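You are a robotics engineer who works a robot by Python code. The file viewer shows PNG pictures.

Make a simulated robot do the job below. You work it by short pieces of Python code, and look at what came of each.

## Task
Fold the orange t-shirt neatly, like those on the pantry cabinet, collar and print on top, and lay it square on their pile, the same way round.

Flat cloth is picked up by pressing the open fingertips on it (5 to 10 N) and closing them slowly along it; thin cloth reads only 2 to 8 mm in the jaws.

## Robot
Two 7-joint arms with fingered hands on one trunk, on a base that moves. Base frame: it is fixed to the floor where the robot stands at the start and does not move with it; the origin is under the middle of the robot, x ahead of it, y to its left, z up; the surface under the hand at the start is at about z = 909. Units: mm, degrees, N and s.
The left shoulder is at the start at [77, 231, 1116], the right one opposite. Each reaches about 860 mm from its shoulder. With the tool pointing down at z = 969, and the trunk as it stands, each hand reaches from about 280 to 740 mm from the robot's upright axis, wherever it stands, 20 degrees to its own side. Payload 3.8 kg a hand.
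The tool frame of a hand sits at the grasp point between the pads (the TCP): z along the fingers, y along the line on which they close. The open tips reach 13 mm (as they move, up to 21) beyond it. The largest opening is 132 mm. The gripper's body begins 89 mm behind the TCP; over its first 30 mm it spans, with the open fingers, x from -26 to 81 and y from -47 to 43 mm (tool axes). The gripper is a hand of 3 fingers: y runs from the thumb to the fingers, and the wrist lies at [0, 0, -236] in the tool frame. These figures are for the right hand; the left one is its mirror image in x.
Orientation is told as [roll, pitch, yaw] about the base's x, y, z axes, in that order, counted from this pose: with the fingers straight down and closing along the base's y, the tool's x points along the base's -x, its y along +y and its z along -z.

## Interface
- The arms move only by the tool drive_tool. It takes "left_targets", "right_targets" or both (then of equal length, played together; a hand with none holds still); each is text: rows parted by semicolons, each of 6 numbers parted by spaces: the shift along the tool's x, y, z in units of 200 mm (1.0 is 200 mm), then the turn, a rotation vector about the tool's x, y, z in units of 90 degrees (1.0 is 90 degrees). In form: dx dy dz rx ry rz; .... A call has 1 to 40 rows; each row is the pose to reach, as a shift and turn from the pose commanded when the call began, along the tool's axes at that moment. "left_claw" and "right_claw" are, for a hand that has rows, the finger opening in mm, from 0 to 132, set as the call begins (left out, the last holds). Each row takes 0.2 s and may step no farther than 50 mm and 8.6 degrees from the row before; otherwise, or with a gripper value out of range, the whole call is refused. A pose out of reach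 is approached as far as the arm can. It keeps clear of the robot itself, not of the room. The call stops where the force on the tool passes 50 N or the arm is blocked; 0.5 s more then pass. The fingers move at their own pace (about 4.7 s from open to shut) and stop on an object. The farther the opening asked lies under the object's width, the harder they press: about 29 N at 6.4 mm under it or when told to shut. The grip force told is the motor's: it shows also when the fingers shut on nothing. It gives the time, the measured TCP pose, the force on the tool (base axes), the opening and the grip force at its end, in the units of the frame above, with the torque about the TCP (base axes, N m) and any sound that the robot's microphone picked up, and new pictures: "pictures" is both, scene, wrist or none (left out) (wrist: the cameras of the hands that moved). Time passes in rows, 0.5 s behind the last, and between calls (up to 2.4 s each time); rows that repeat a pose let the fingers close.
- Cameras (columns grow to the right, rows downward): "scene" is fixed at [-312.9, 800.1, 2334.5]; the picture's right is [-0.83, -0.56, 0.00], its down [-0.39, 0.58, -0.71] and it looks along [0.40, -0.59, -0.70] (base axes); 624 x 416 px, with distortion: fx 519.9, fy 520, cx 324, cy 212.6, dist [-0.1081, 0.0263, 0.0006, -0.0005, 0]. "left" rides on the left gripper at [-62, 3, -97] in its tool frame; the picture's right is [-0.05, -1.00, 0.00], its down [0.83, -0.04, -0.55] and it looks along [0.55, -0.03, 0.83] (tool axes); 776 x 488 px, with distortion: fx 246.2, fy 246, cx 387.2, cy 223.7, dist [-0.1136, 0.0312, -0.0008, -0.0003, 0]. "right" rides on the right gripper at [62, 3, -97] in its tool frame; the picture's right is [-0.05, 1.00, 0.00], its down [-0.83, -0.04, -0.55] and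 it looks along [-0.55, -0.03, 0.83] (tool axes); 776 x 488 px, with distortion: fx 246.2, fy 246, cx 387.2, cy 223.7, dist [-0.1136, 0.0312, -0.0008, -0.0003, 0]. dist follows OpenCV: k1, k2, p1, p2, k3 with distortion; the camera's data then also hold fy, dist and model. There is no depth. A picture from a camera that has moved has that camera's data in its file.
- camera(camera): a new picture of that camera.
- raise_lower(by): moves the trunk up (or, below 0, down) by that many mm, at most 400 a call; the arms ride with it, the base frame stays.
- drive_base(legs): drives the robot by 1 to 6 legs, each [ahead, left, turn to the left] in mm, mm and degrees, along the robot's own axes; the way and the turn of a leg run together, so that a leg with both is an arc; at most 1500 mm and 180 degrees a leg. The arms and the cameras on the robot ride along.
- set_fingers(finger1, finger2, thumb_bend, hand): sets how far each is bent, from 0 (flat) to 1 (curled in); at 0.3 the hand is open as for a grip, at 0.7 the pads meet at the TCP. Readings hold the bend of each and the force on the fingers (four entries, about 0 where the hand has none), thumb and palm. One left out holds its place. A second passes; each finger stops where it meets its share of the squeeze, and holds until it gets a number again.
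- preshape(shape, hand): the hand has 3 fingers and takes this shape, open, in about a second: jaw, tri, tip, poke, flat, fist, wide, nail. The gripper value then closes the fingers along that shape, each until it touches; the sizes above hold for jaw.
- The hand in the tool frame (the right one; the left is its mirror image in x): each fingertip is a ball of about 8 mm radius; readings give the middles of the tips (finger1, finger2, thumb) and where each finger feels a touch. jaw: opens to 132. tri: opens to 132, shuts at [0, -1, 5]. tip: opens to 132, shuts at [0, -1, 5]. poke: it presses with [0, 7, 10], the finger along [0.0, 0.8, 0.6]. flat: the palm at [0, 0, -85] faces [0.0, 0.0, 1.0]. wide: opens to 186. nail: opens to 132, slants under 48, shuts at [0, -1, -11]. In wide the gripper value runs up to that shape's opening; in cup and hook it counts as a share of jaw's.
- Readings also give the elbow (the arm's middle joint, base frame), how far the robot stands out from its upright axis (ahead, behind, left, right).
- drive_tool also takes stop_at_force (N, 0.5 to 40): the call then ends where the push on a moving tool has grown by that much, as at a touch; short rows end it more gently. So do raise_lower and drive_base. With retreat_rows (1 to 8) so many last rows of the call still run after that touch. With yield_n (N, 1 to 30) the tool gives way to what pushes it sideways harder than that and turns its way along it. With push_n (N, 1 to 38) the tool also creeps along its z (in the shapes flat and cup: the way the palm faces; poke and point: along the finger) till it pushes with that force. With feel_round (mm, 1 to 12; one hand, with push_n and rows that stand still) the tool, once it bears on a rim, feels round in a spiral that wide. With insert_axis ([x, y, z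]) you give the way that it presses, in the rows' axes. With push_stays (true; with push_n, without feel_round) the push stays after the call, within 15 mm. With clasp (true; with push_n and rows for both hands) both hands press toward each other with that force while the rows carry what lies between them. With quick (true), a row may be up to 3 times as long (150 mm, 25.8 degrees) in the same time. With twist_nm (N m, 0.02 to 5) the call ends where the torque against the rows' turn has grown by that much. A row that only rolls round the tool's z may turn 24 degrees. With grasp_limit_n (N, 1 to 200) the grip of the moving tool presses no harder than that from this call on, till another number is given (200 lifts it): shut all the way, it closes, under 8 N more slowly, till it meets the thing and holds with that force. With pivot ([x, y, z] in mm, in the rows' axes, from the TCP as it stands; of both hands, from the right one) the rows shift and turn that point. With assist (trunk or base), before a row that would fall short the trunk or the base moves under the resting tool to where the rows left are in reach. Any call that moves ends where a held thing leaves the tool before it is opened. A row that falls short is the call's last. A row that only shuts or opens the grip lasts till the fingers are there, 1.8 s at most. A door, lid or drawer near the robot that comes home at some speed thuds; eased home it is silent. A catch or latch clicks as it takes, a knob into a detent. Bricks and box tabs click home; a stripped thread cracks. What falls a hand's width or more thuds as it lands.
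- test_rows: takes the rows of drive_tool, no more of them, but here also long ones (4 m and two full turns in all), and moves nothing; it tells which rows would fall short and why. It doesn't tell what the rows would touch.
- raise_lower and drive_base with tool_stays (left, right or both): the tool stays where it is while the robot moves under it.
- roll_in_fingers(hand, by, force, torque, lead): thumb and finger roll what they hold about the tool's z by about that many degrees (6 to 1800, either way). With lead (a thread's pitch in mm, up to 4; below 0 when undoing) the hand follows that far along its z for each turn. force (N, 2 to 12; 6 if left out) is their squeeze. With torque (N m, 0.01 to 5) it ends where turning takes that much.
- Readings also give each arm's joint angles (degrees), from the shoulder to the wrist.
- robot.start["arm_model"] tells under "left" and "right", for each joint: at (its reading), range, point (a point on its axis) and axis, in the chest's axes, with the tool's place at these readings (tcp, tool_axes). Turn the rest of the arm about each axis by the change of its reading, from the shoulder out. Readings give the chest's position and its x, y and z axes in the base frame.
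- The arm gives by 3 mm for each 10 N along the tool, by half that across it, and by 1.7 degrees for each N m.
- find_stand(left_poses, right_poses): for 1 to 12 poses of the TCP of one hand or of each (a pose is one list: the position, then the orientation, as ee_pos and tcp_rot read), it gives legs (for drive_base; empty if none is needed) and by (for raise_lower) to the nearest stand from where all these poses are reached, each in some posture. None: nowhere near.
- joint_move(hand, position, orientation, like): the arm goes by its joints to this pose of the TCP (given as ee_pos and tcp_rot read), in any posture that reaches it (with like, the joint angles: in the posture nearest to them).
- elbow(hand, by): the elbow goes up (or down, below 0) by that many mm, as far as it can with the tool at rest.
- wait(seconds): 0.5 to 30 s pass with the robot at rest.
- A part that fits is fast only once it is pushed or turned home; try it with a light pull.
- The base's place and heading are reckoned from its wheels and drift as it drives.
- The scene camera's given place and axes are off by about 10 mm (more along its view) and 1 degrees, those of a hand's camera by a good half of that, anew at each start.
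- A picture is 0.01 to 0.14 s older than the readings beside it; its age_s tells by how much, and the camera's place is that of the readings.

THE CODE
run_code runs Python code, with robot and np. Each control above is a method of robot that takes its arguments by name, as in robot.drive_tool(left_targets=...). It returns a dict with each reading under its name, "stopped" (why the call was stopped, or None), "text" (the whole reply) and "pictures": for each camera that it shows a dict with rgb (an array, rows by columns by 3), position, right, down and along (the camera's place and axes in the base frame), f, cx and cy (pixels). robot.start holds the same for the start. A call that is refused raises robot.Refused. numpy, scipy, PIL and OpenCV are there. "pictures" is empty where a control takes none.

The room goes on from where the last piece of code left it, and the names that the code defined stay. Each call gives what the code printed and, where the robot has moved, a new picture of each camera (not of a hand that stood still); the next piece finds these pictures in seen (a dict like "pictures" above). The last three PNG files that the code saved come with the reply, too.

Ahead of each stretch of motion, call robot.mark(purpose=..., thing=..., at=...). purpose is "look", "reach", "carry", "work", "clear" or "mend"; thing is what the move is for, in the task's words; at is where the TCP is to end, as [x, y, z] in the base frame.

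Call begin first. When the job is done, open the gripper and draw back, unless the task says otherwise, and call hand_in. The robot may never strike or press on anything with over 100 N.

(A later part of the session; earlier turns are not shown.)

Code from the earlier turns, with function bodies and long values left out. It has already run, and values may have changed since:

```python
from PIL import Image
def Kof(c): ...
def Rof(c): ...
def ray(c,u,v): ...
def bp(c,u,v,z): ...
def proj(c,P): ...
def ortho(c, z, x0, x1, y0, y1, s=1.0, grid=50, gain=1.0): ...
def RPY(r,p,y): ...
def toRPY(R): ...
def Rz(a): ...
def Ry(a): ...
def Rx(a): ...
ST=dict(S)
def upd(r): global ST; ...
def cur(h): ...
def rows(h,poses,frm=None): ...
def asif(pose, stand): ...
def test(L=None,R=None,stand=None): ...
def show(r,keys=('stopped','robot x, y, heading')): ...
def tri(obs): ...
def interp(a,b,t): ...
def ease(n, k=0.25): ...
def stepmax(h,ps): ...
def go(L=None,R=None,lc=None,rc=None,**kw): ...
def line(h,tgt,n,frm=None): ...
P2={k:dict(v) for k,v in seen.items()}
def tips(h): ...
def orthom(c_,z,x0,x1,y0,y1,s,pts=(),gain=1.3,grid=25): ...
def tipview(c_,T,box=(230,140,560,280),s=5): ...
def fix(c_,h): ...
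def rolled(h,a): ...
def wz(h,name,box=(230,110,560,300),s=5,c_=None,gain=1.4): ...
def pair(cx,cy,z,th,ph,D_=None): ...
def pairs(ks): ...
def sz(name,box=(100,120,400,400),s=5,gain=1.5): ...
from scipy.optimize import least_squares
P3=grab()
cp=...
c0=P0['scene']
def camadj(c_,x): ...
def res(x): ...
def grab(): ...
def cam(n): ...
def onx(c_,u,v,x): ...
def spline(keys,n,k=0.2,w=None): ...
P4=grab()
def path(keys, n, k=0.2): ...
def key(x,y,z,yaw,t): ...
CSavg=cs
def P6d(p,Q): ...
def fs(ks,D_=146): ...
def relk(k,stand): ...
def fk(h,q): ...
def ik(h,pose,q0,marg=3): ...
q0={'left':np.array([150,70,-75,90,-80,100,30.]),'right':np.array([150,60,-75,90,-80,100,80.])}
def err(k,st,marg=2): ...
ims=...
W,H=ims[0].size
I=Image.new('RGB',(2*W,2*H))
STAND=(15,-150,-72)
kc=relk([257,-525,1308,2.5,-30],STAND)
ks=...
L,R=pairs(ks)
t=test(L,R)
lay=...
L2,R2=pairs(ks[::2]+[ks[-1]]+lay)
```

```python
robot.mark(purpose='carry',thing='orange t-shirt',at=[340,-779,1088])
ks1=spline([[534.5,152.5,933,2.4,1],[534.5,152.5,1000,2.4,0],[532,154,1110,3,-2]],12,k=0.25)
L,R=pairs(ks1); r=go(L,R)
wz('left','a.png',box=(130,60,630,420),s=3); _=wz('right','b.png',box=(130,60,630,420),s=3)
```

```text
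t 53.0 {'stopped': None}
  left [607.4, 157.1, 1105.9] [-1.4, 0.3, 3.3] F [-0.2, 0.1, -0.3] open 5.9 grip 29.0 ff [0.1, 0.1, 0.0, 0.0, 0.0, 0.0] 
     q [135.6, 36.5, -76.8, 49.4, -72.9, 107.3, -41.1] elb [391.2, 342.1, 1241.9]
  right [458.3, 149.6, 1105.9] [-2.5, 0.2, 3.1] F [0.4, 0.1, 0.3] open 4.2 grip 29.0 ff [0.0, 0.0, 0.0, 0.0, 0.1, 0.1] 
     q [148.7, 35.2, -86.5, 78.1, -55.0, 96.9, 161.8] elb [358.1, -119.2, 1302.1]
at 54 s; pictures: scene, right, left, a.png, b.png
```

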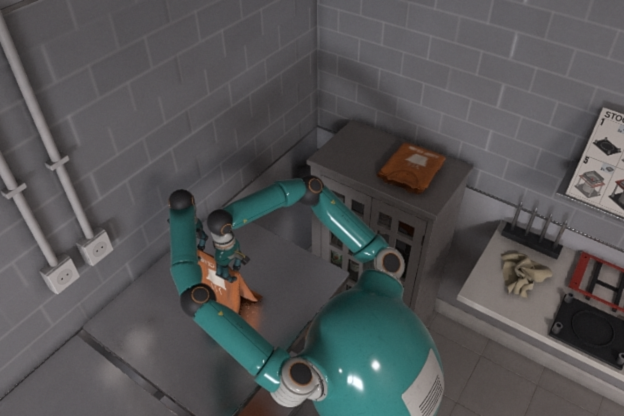

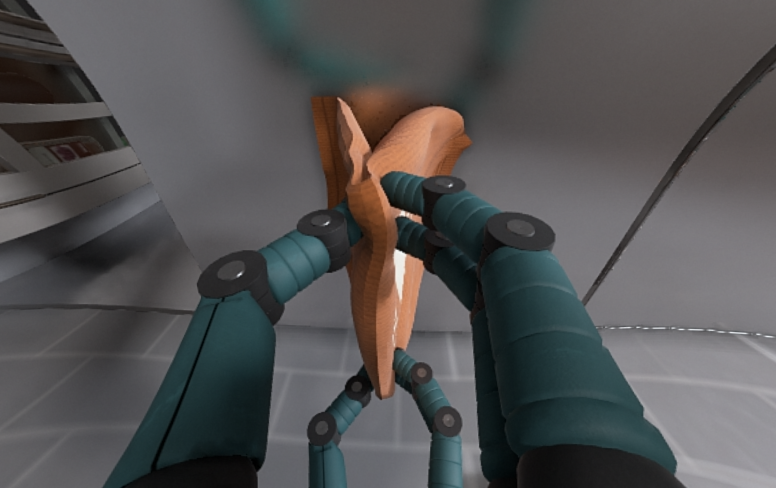

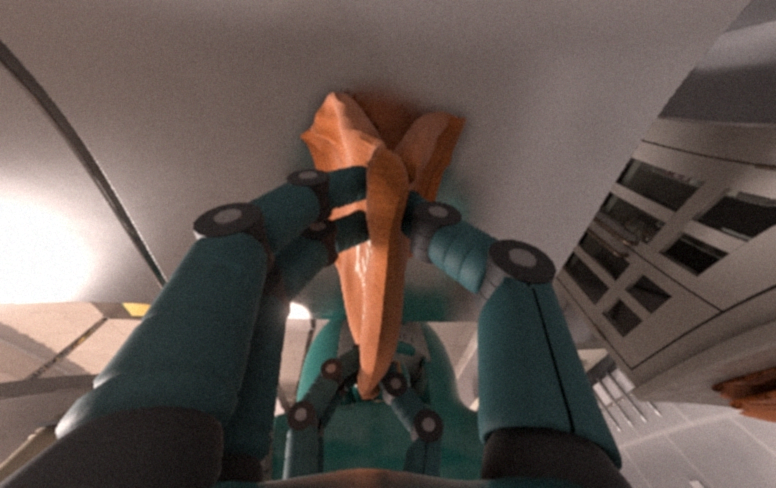

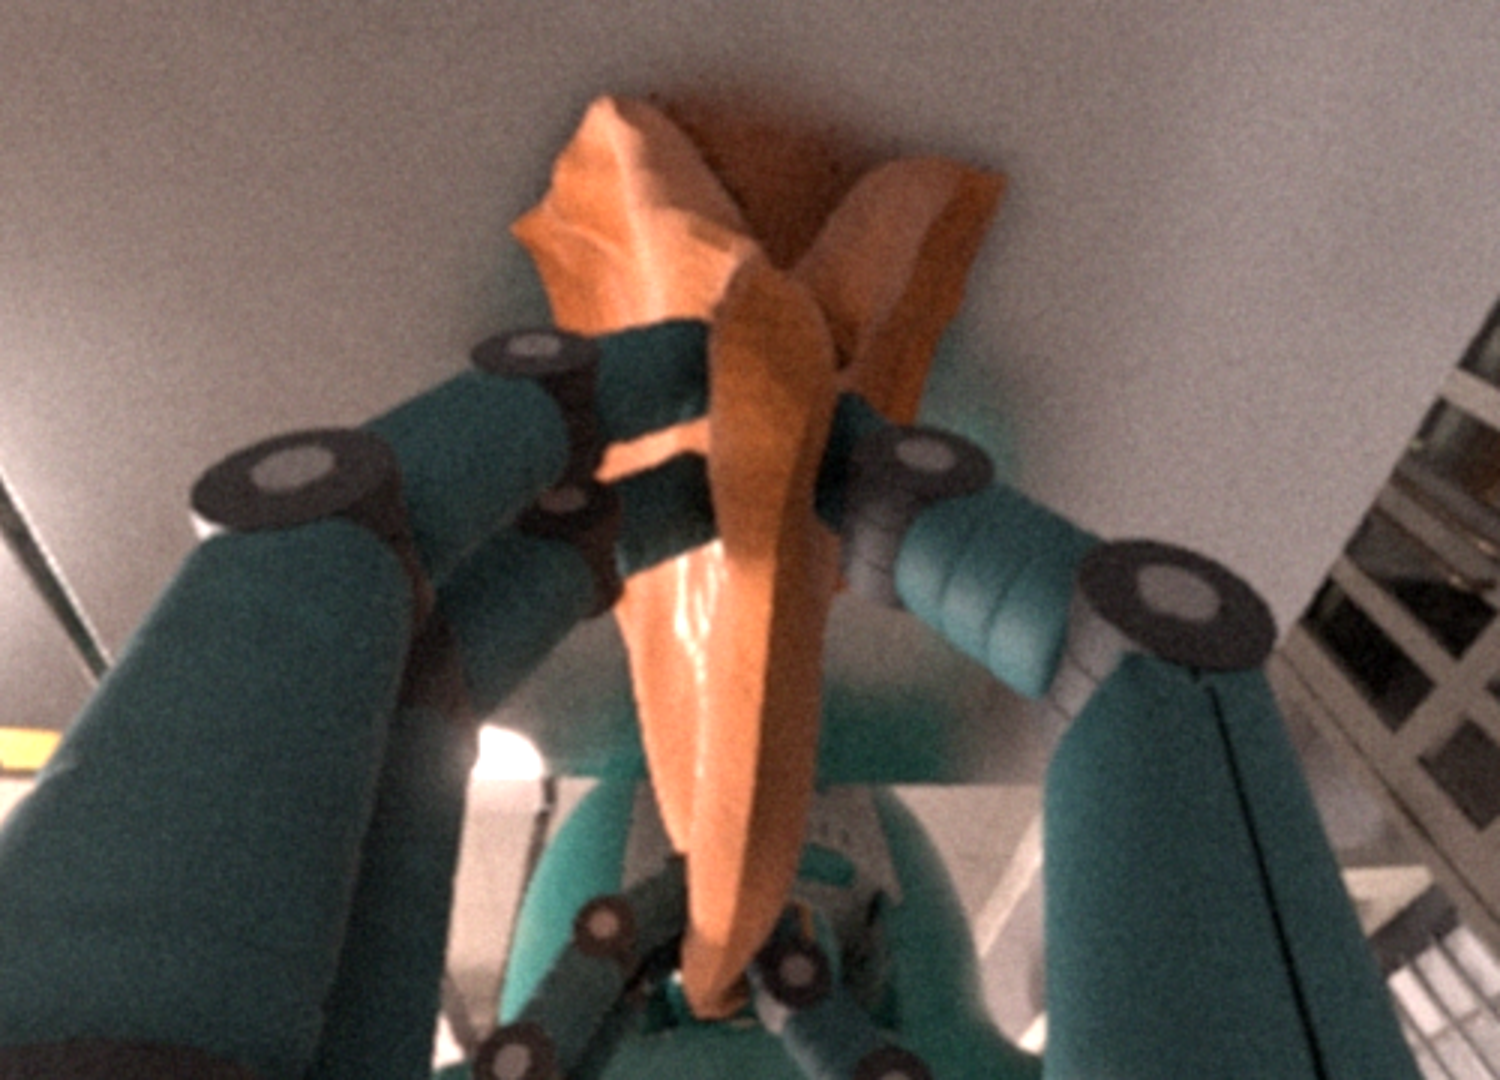

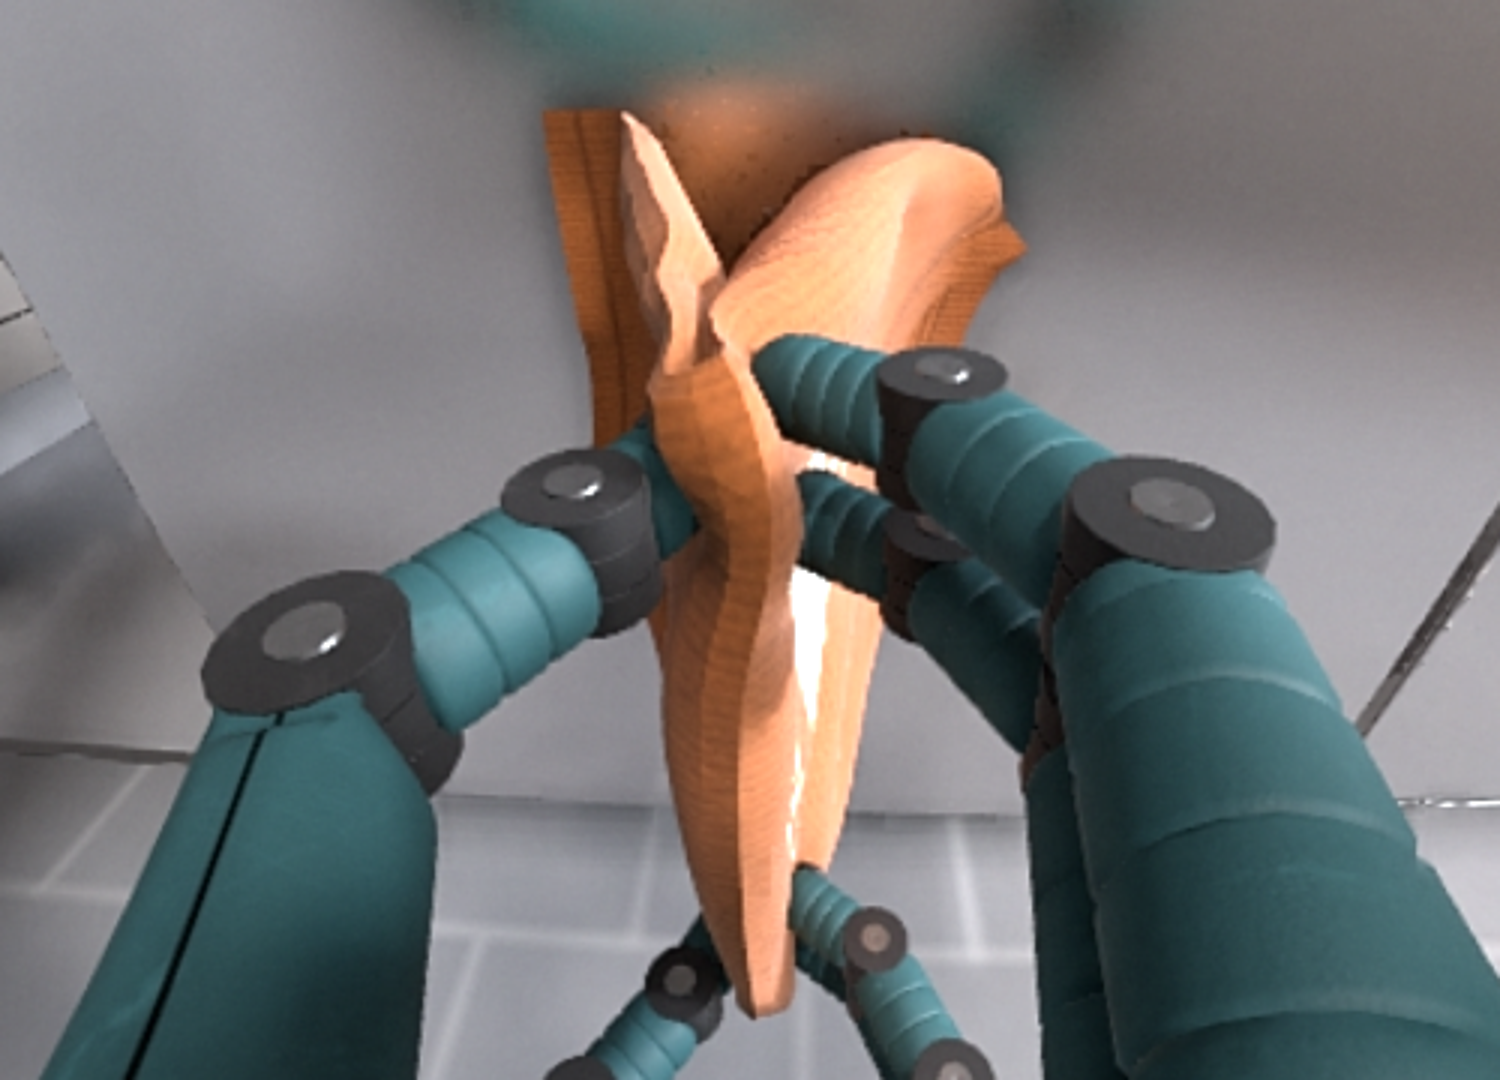

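```python
ks=spline([[532.8,153.3,1106,3,-2],[526,158,1165,12,-7],[503,178,1230,37,-17],[474,198,1278,58,-25],kc],19,k=0.25,w=[1,1,1,1.6,0])
L,R=pairs(ks); print(stepmax('left',L),stepmax('right',R)); t=test(L,R); print(t)
if 'every row' in t:
    r=go(L,R)
    P9={k:cam(k) for k in('left','right','scene')}
    wz('left','a.png',box=(230,60,630,420),s=3,c_=P9['left']); _=wz('right','b.png',box=(230,60,630,420),s=3,c_=P9['right'])
    _=sz('c.png',box=(120,160,320,340),s=6)
```

```text
(np.float64(21.172906362340605), np.float64(6.569562282087309)) (np.float64(16.937054814777856), np.float64(6.569562282087309))
every row is in reach
left fingertips at the last pose, as now bent (base frame): [[461.0, 304.0, 1298.0], [456.0, 281.0, 1298.0], [476.0, 287.0, 1309.0]]
right fingertips at the last pose, as now bent (base frame): [[418.0, 136.0, 1300.0], [423.0, 159.0, 1300.0], [436.0, 143.0, 1310.0]]
t 57.9 {'stopped': None}
  left [463.9, 290.8, 1306.3] [-29.9, 0.4, 74.6] F [0.2, -0.4, -0.8] open 5.7 grip 28.9 ff [0.0, 0.0, 0.0, 0.0, 0.0, 0.0] 
     q [157.2, 75.9, -70.9, 92.3, -67.7, 106.2, 43.0] elb [253.1, 527.9, 1316.0]
  right [425.2, 145.9, 1308.1] [-30.0, 0.3, 74.8] F [-1.0, 1.5, -0.3] open 4.0 grip 29.0 ff [0.0, 0.0, 0.0, 0.0, 0.0, 0.0] 
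     q [169.6, 32.1, -79.2, 68.1, -69.6, 112.8, 87.6] elb [267.8, -89.9, 1385.9]
at 58 s; pictures: scene, right, left, a.png, b.png, c.png
```

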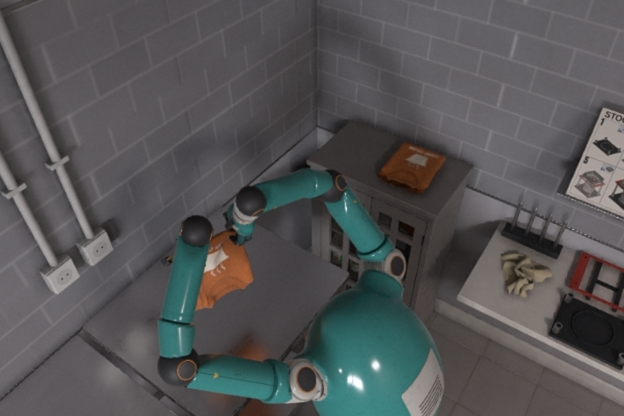

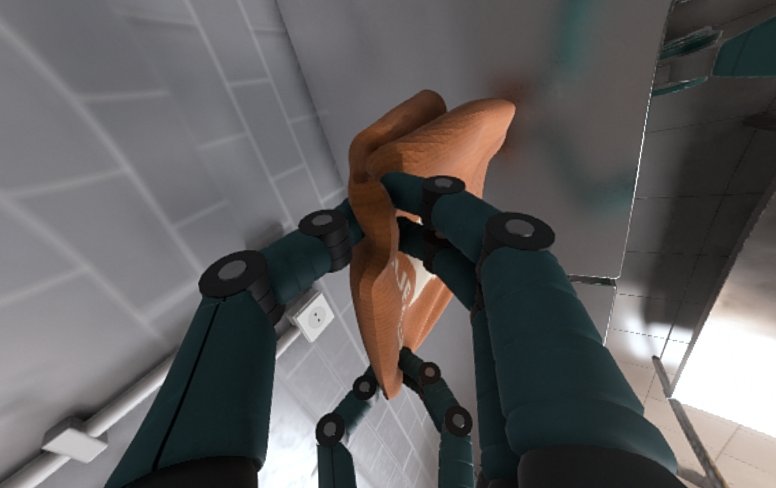

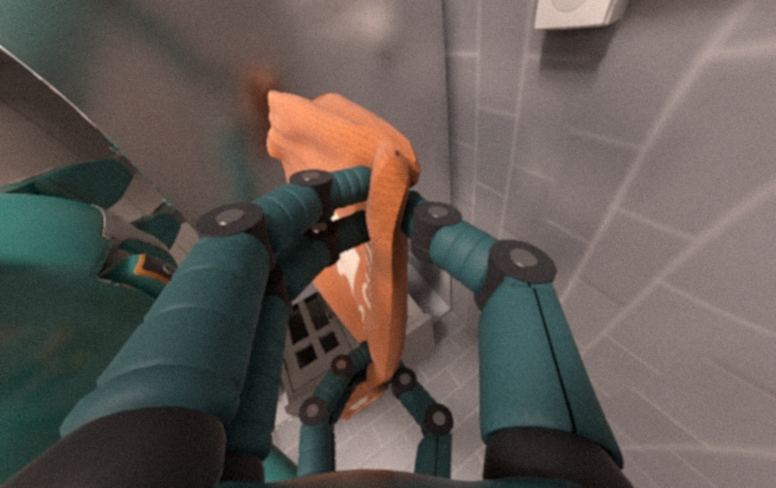

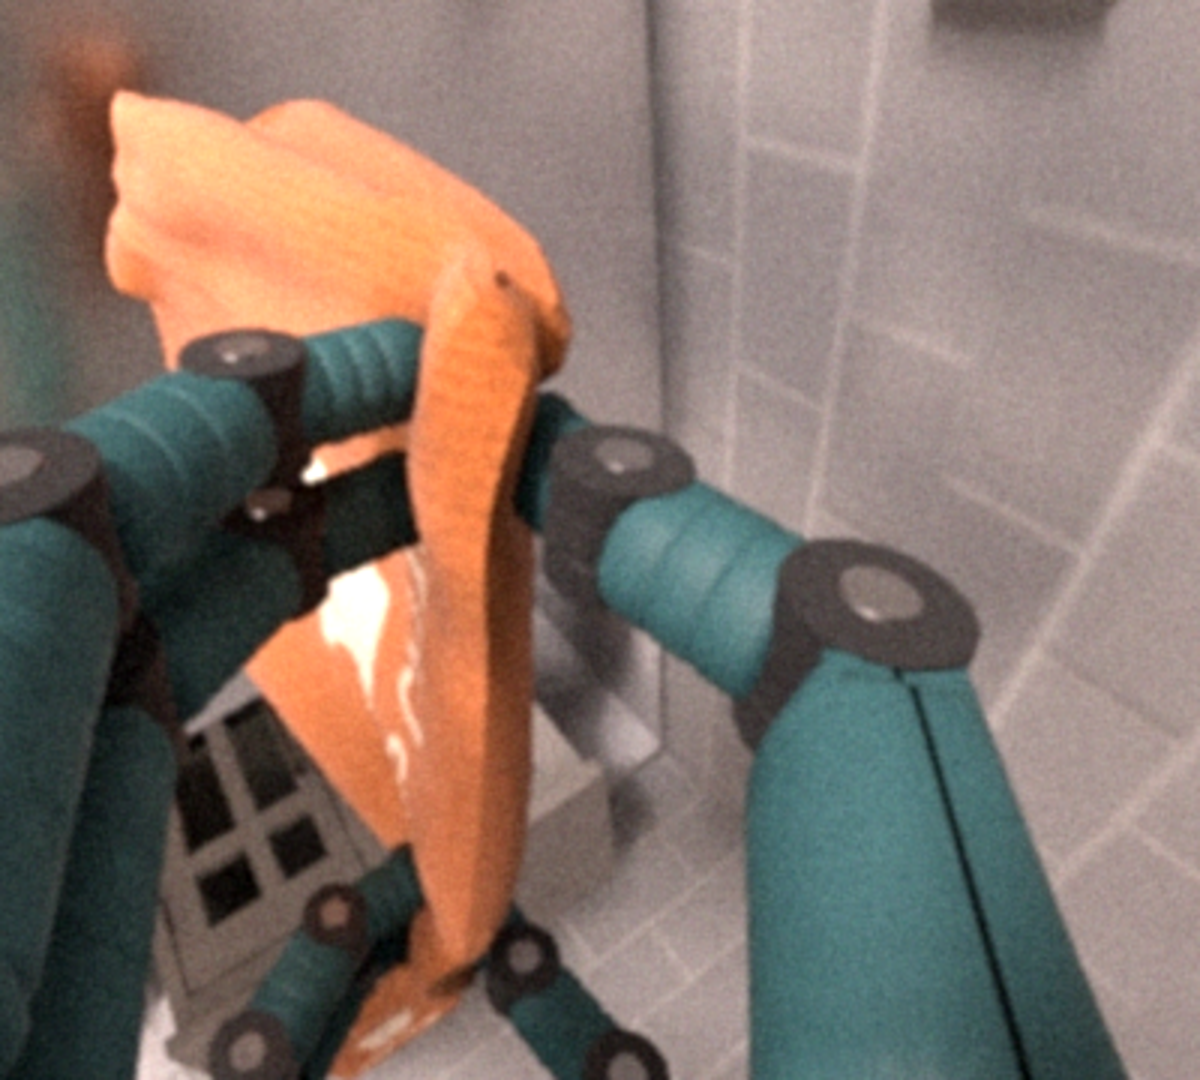

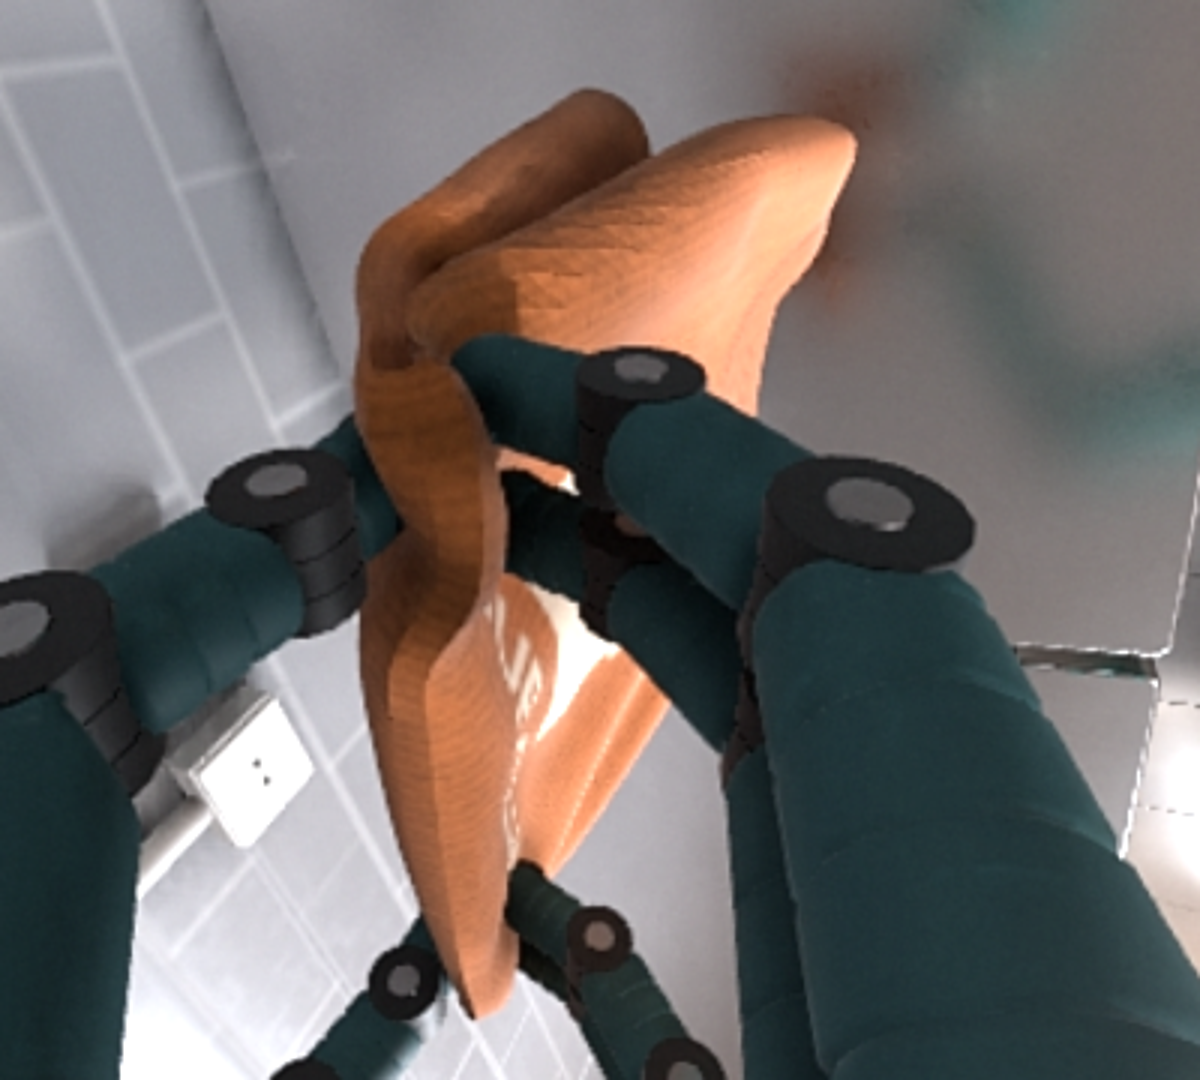

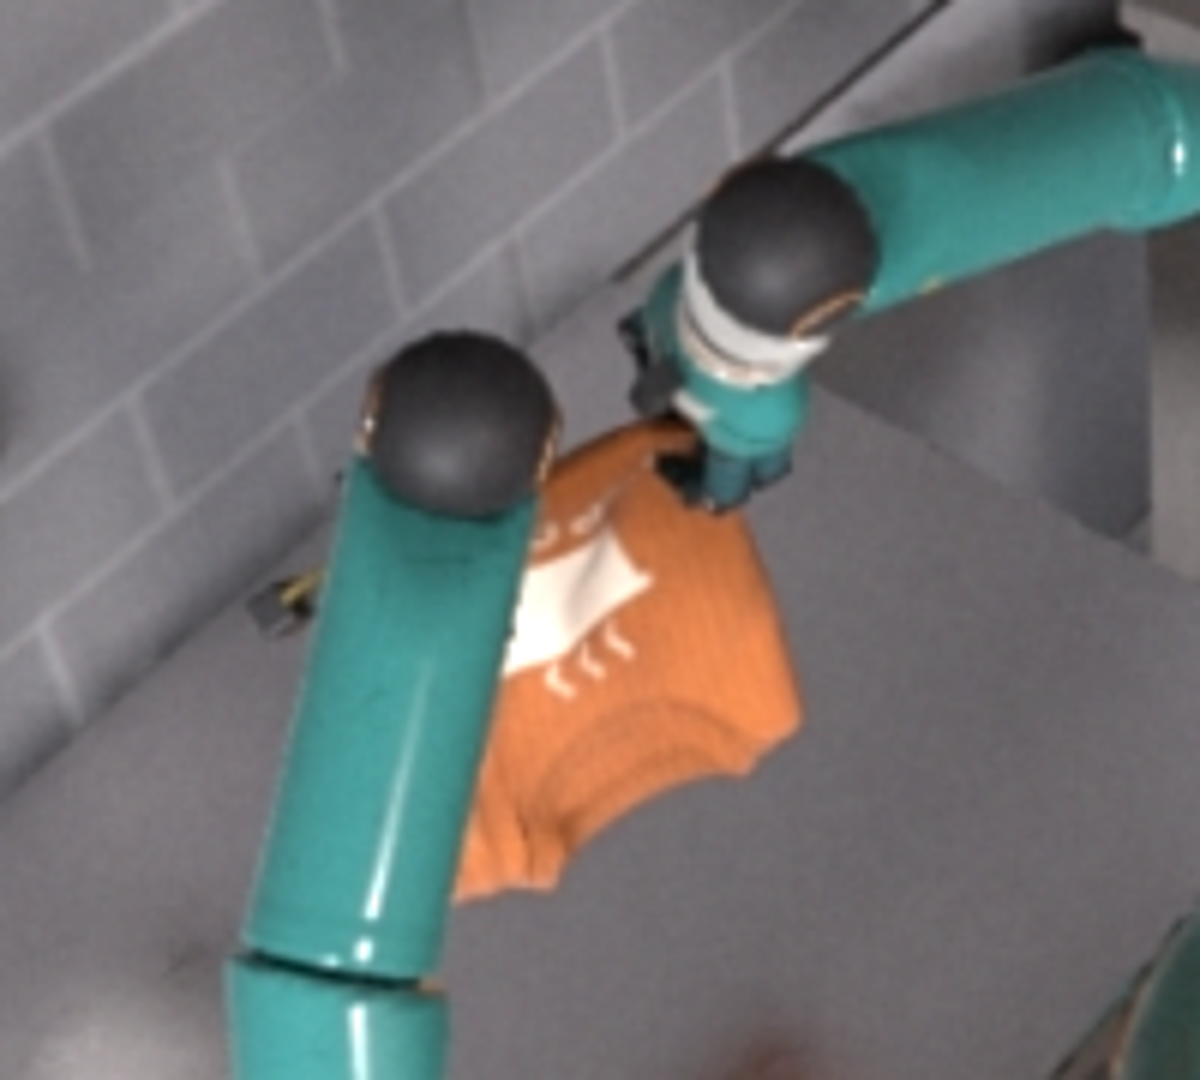

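```python
print('shoulder corner',tri([(P9['scene'],253.2,279.8),(P9['right'],514.8,106.2)]))
def leg(a,b):
    d=Rz(-a[2])@np.array([b[0]-a[0],b[1]-a[1],0.]); th=b[2]-a[2]; h=np.radians(th/2)
    v=Rz(-th/2)@d/(np.sin(h)/h if abs(h)>1e-6 else 1); return [round(float(v[0]),1),round(float(v[1]),1),round(float(th),1)]
a=ST['robot x, y, heading']; m=(0,-20,-38)
legs=[leg(a,m),leg(m,STAND)]; print(legs)
r=show(robot.drive_base(legs=legs)); print(r['text'][:200])
_=sz('c.png',box=(280,60,500,260),s=6,gain=1.8)
```

```text
shoulder corner (array([ 388.56765481,  133.36341215, 1109.78672594]), [array([0.8, 0.1]), array([-2. ,  1.9])])
[[27.5, -122.2, -38.2], [116.8, -63.2, -34.0]]
t 62.2 {'stopped': None, 'robot x, y, heading': [17.7, -145.5, -72.6]}
  left [334.0, -520.2, 1306.8] [-30.2, 0.5, 2.0] F [-0.2, -0.3, -0.5] open 5.7 grip 29.0 ff [0.0, 0.0, 0.0, 0.0, 0.1, 0.0] 
     q [157.1, 76.0, -70.8, 92.5, -67.9, 106.0, 43.2] elb [497.8, -247.9, 1315.9]
  right [184.1, -526.0, 1308.2] [-30.0, 0.3, 2.2] F [1.0, 1.6, -0.2] open 3.8 grip 28.9 ff [0.0, 0.1, 0.0, 0.0, 0.0, 0.1] 
     q [169.6, 32.1, -79.2, 68.2, -69.5, 112.8, 87.5] elb [-87.9, -446.9, 1386.0]
time_s: 62.2
left_ee_pos: [334.0, -520.2, 1306.8]
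left_tcp_rot: [-30.2, 0.5, 2.0]
left_force: [-0.2, -0.3, -0.5]
left_moment: [0.04, 0.06, 0.0]
left_opening: 5.7
left_finger_force: 29.0
left_shape: ja
at 63 s; pictures: scene, right, left, c.png
```

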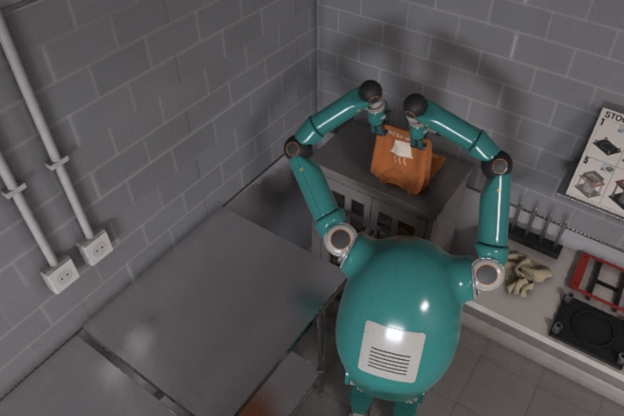

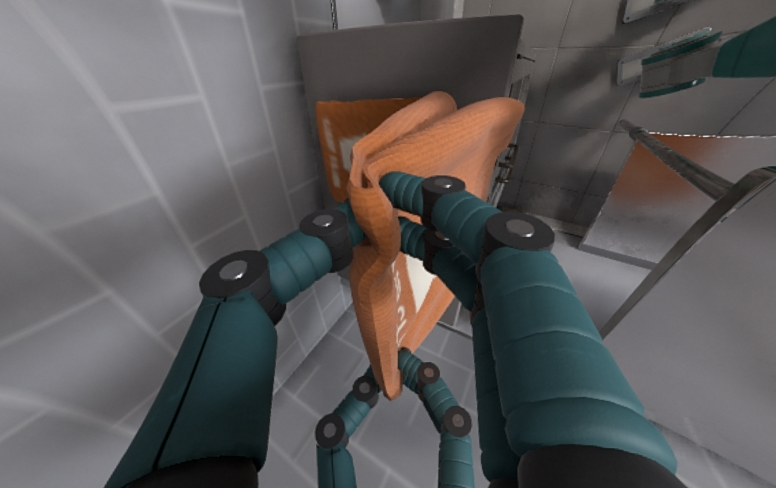

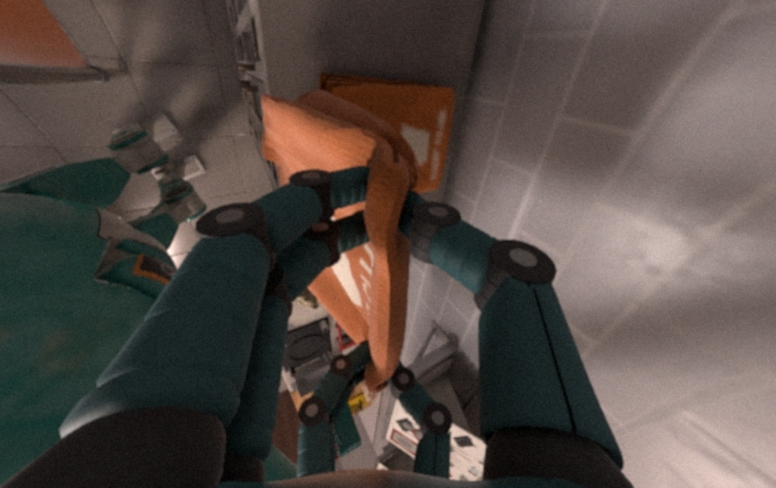

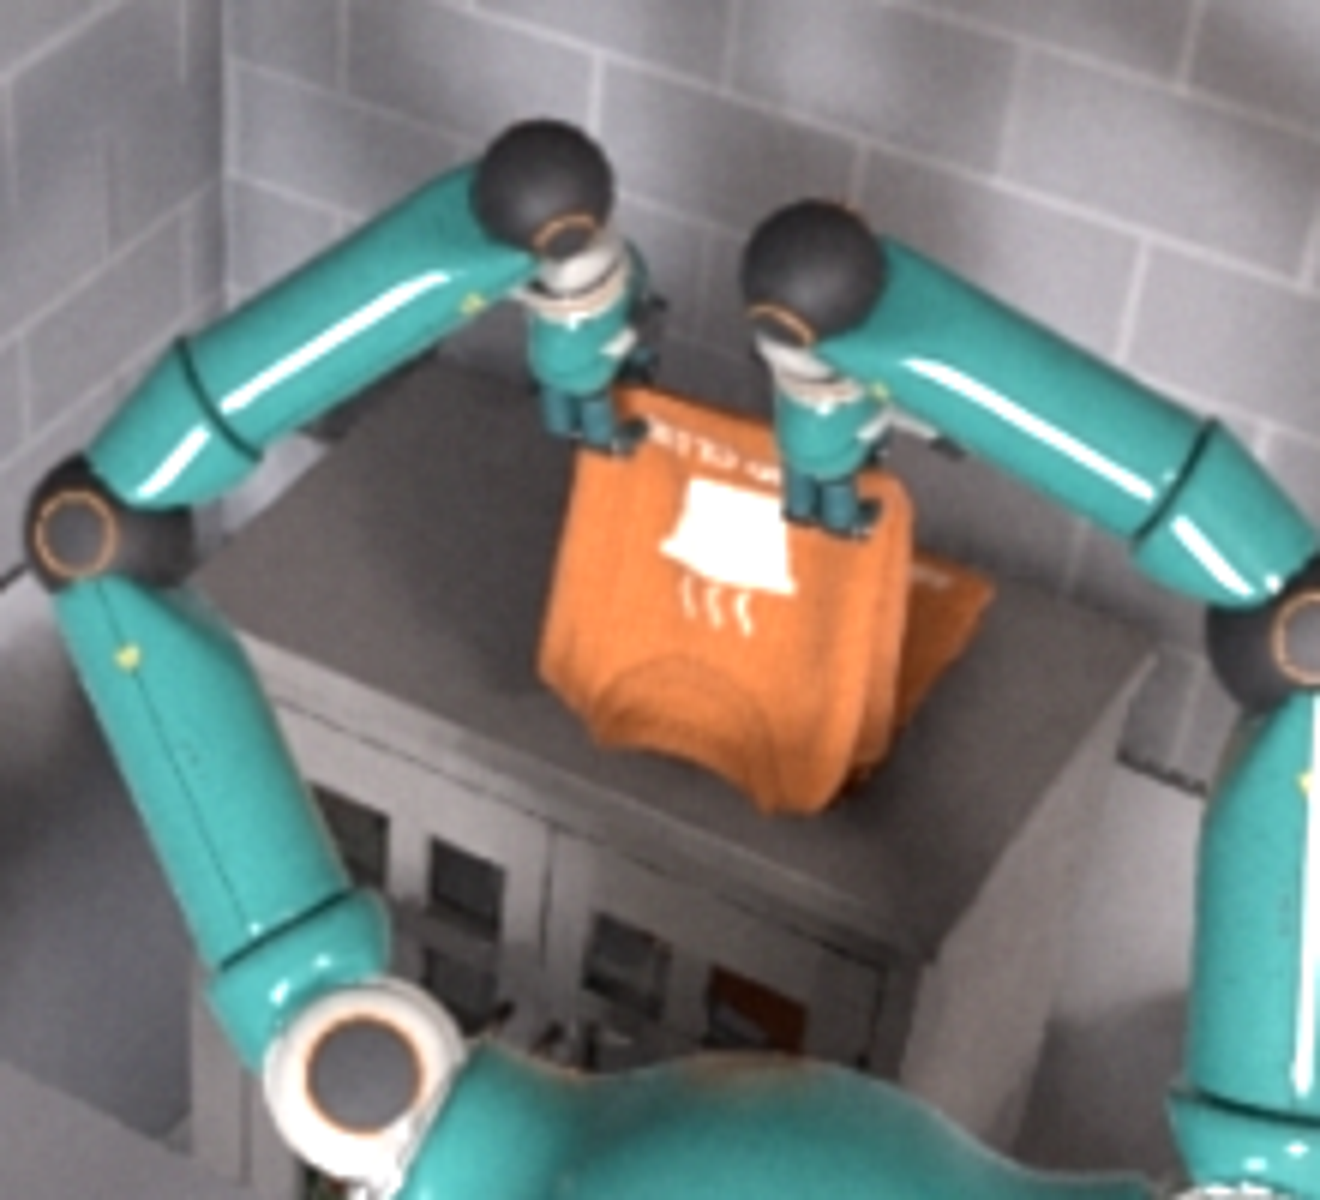

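```python
PA={k:cam(k) for k in('left','right','scene')}
def avg(n,N=4):
    cs_=[cam(n) for _ in range(N)]; c_=cs_[-1]; c_['rgb']=np.mean([x['rgb'].astype(float) for x in cs_],0).astype(np.uint8); return c_
PA={k:avg(k) for k in('left','right','scene')}
wz('left','a.png',box=(240,40,500,240),s=6,c_=PA['left'],gain=1.7); _=wz('right','b.png',box=(280,10,540,230),s=6,c_=PA['right'],gain=1.7)
ims=[orthom(PA[k],1064,50,500,-900,-420,1.8,gain=1.7) for k in('left','right')]
I=Image.new('RGB',(ims[0].size[0]*2,ims[0].size[1])); I.paste(ims[0],(0,0)); I.paste(ims[1],(ims[0].size[0],0)); I.save('c.png')
```

```text
at 66 s; pictures: a.png, b.png, c.png
```

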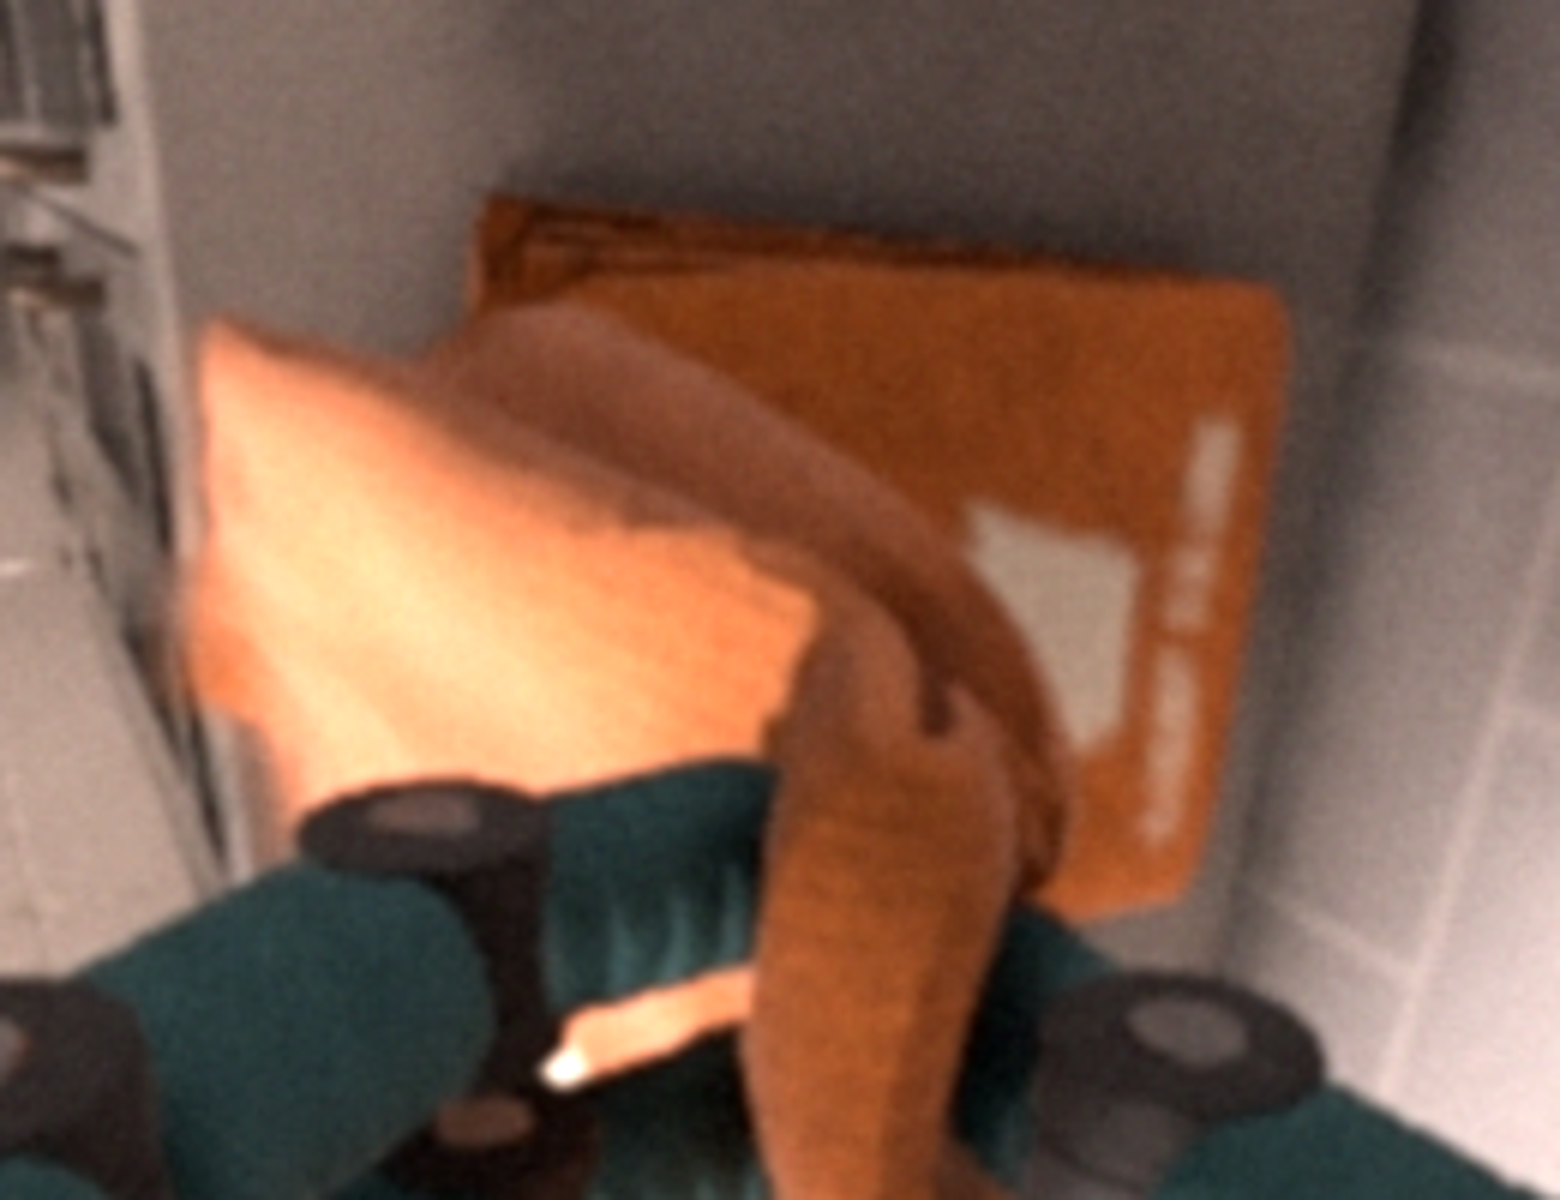

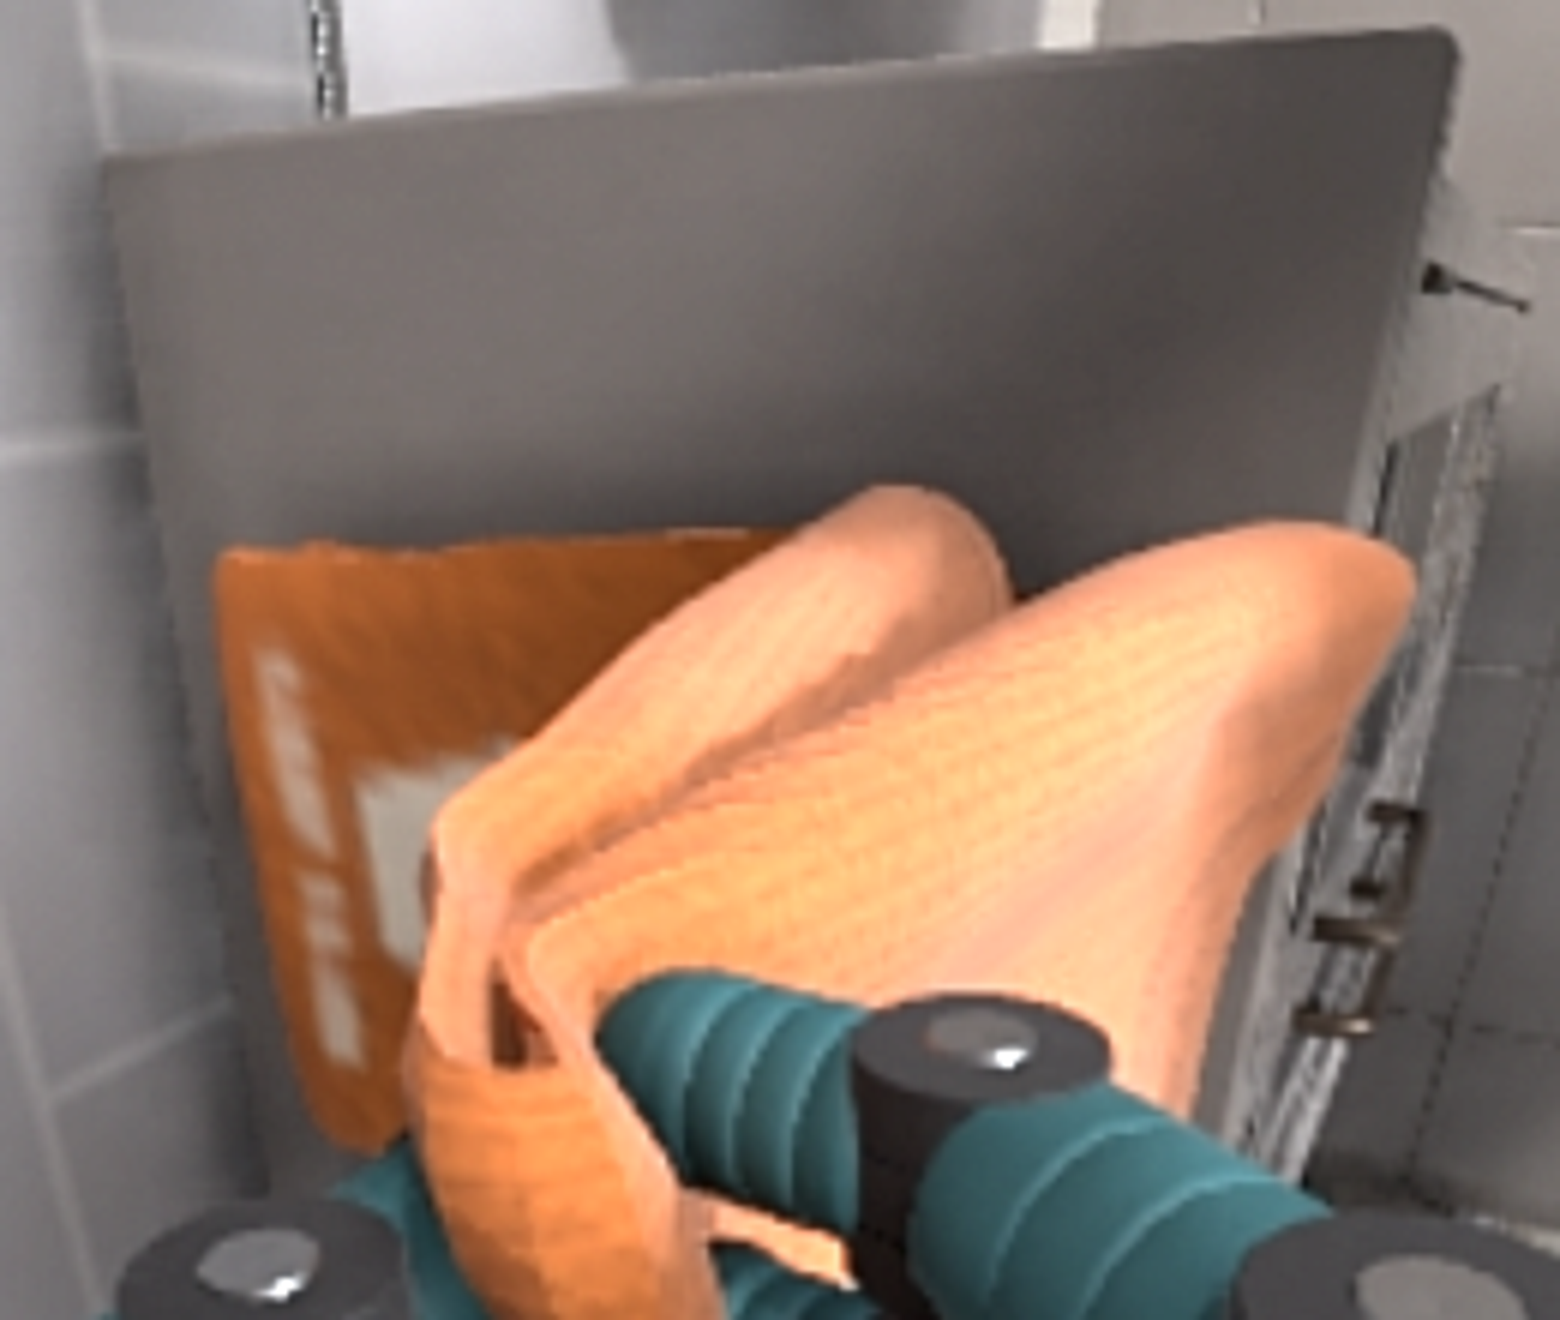

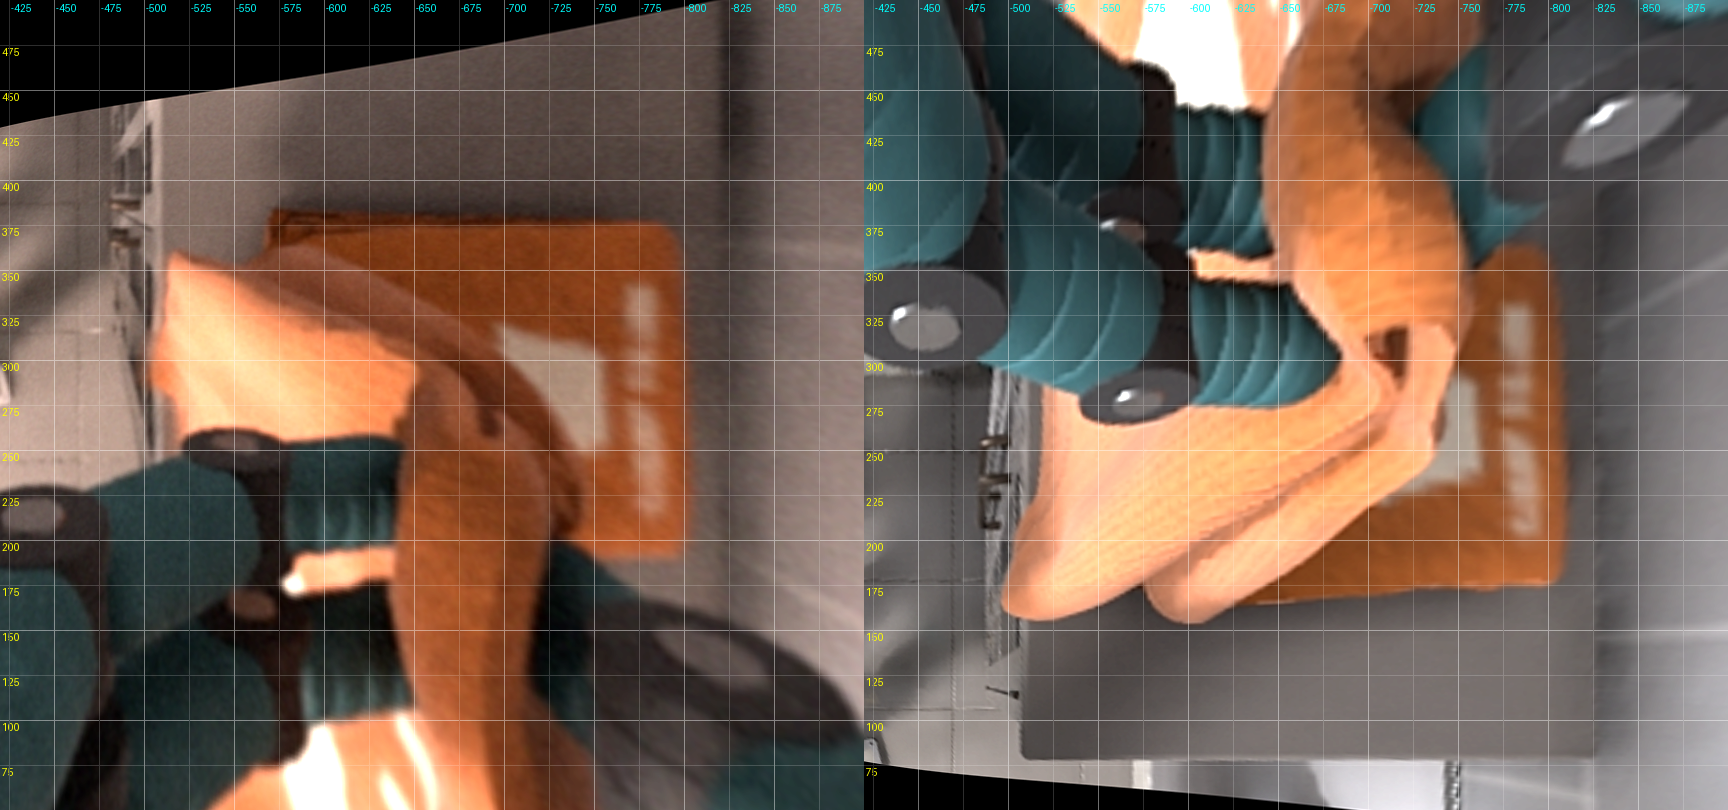

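```python
def wrist(h): p,Q=cur(h); return p+Q@[0,0,-236]
extra=[(wrist('left'),(369.7,91.3)),(wrist('right'),(415.3,104.5))]
print([np.round(proj(PA['scene'],P)-uv,1) for P,uv in extra])
cp2=cp+extra
def res2(x):
    c2=camadj(c0,x); return np.concatenate([(proj(c2,np.array(P,float))-uv)/0.8 for P,uv in cp2]+[x[:3]/0.8,x[3:]/10])
sol=least_squares(res2,np.zeros(6)); XS=sol.x; print(np.round(XS,2),np.round(sol.fun[:22]*.8,1))
cs=camadj(c0,XS); cs['rgb']=CSavg['rgb']
def Lp(u,v): return (PA['left'],240+u/6-.5,40+v/6-.5)
def Rp(u,v): return (PA['right'],280+u/6-.5,10+v/6-.5)
def Sp(u,v): return (cs,295+u/8-.5,110+v/8-.5)
for n,o in [('text +x',[Lp(1220,420),Rp(345,1068),Sp(912,295)]),('text -x',[Lp(1155,842),Rp(265,648),Sp(1145,378)]),('pot bottom -x',[Lp(1112,742),Rp(355,782),Sp(1065,382)]),('corner -x',[Lp(1188,898),Rp(218,550),Sp(1207,378)]),('corner +x',[Lp(1282,295),Rp(335,1145),Sp(872,262)])]:
    print(n,np.round(tri(o)[0]),tri(o)[1],np.round(tri(o[:2])[0]))
print('cab front',tri([Rp(1455,30),Sp(1130,852)]),'cab back',tri([Rp(105,160),Sp(1425,445)]))
D=150
for y,z in [(-470,1262),(-480,1255),(-460,1245)]:
    print(y,z,[(ph,err([268,y,z,2.5,ph],ST['robot x, y, heading'])) for ph in(-5,-15,-25)])
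```

```text
[array([-1.7,  1.6]), array([-2.5,  2.4])]
[  0.14   0.15  -0.   -20.32  20.27  21.05] [ 2.2  0.3 -0.2 -0.6 -0.8  1.7  1.3 -1.4  0.6 -0.3  1.8 -0.1 -1.6 -0.3
 -0.5 -0.4 -1.  -0.3 -0.5  0.1 -0.9  1. ]
text +x [ 340. -789. 1053.] [array([1.4, 0. ]), array([1.4, 0.3]), array([0.3, 0.1])] [ 340. -790. 1052.]
text -x [ 207. -794. 1055.] [array([1.6, 0.5]), array([2.8, 2.3]), array([1. , 0.2])] [ 204. -800. 1050.]
pot bottom -x [ 243. -771. 1051.] [array([1.5, 0.3]), array([1.7, 0.9]), array([0.4, 0.2])] [ 242. -773. 1048.]
corner -x [ 182. -814. 1052.] [array([0.5, 0.6]), array([1.2, 2.8]), array([0.9, 0.4])] [ 179. -821. 1045.]
corner +x [ 374. -805. 1050.] [array([0.4, 0.3]), array([ 0.2, -0.3]), array([-0.2,  0. ])] [ 374. -804. 1050.]
cab front (array([  76.75631567, -510.87030555, 1025.84451415]), [array([0.8, 3.5]), array([ 1., -0.])]) cab back (array([  77.41820193, -848.23987594, 1038.9408449 ]), [array([1.4, 0.4]), array([ 0.4, -0.5])])
-470 1262 [(-5, (182, 72)), (-15, (157, 67)), (-25, (132, 64))]
-480 1255 [(-5, (186, 66)), (-15, (161, 61)), (-25, (137, 59))]
-460 1245 [(-5, (172, 68)), (-15, (147, 65)), (-25, (122, 63))]
at 66 s; pictures: none, as the robot has not moved
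```

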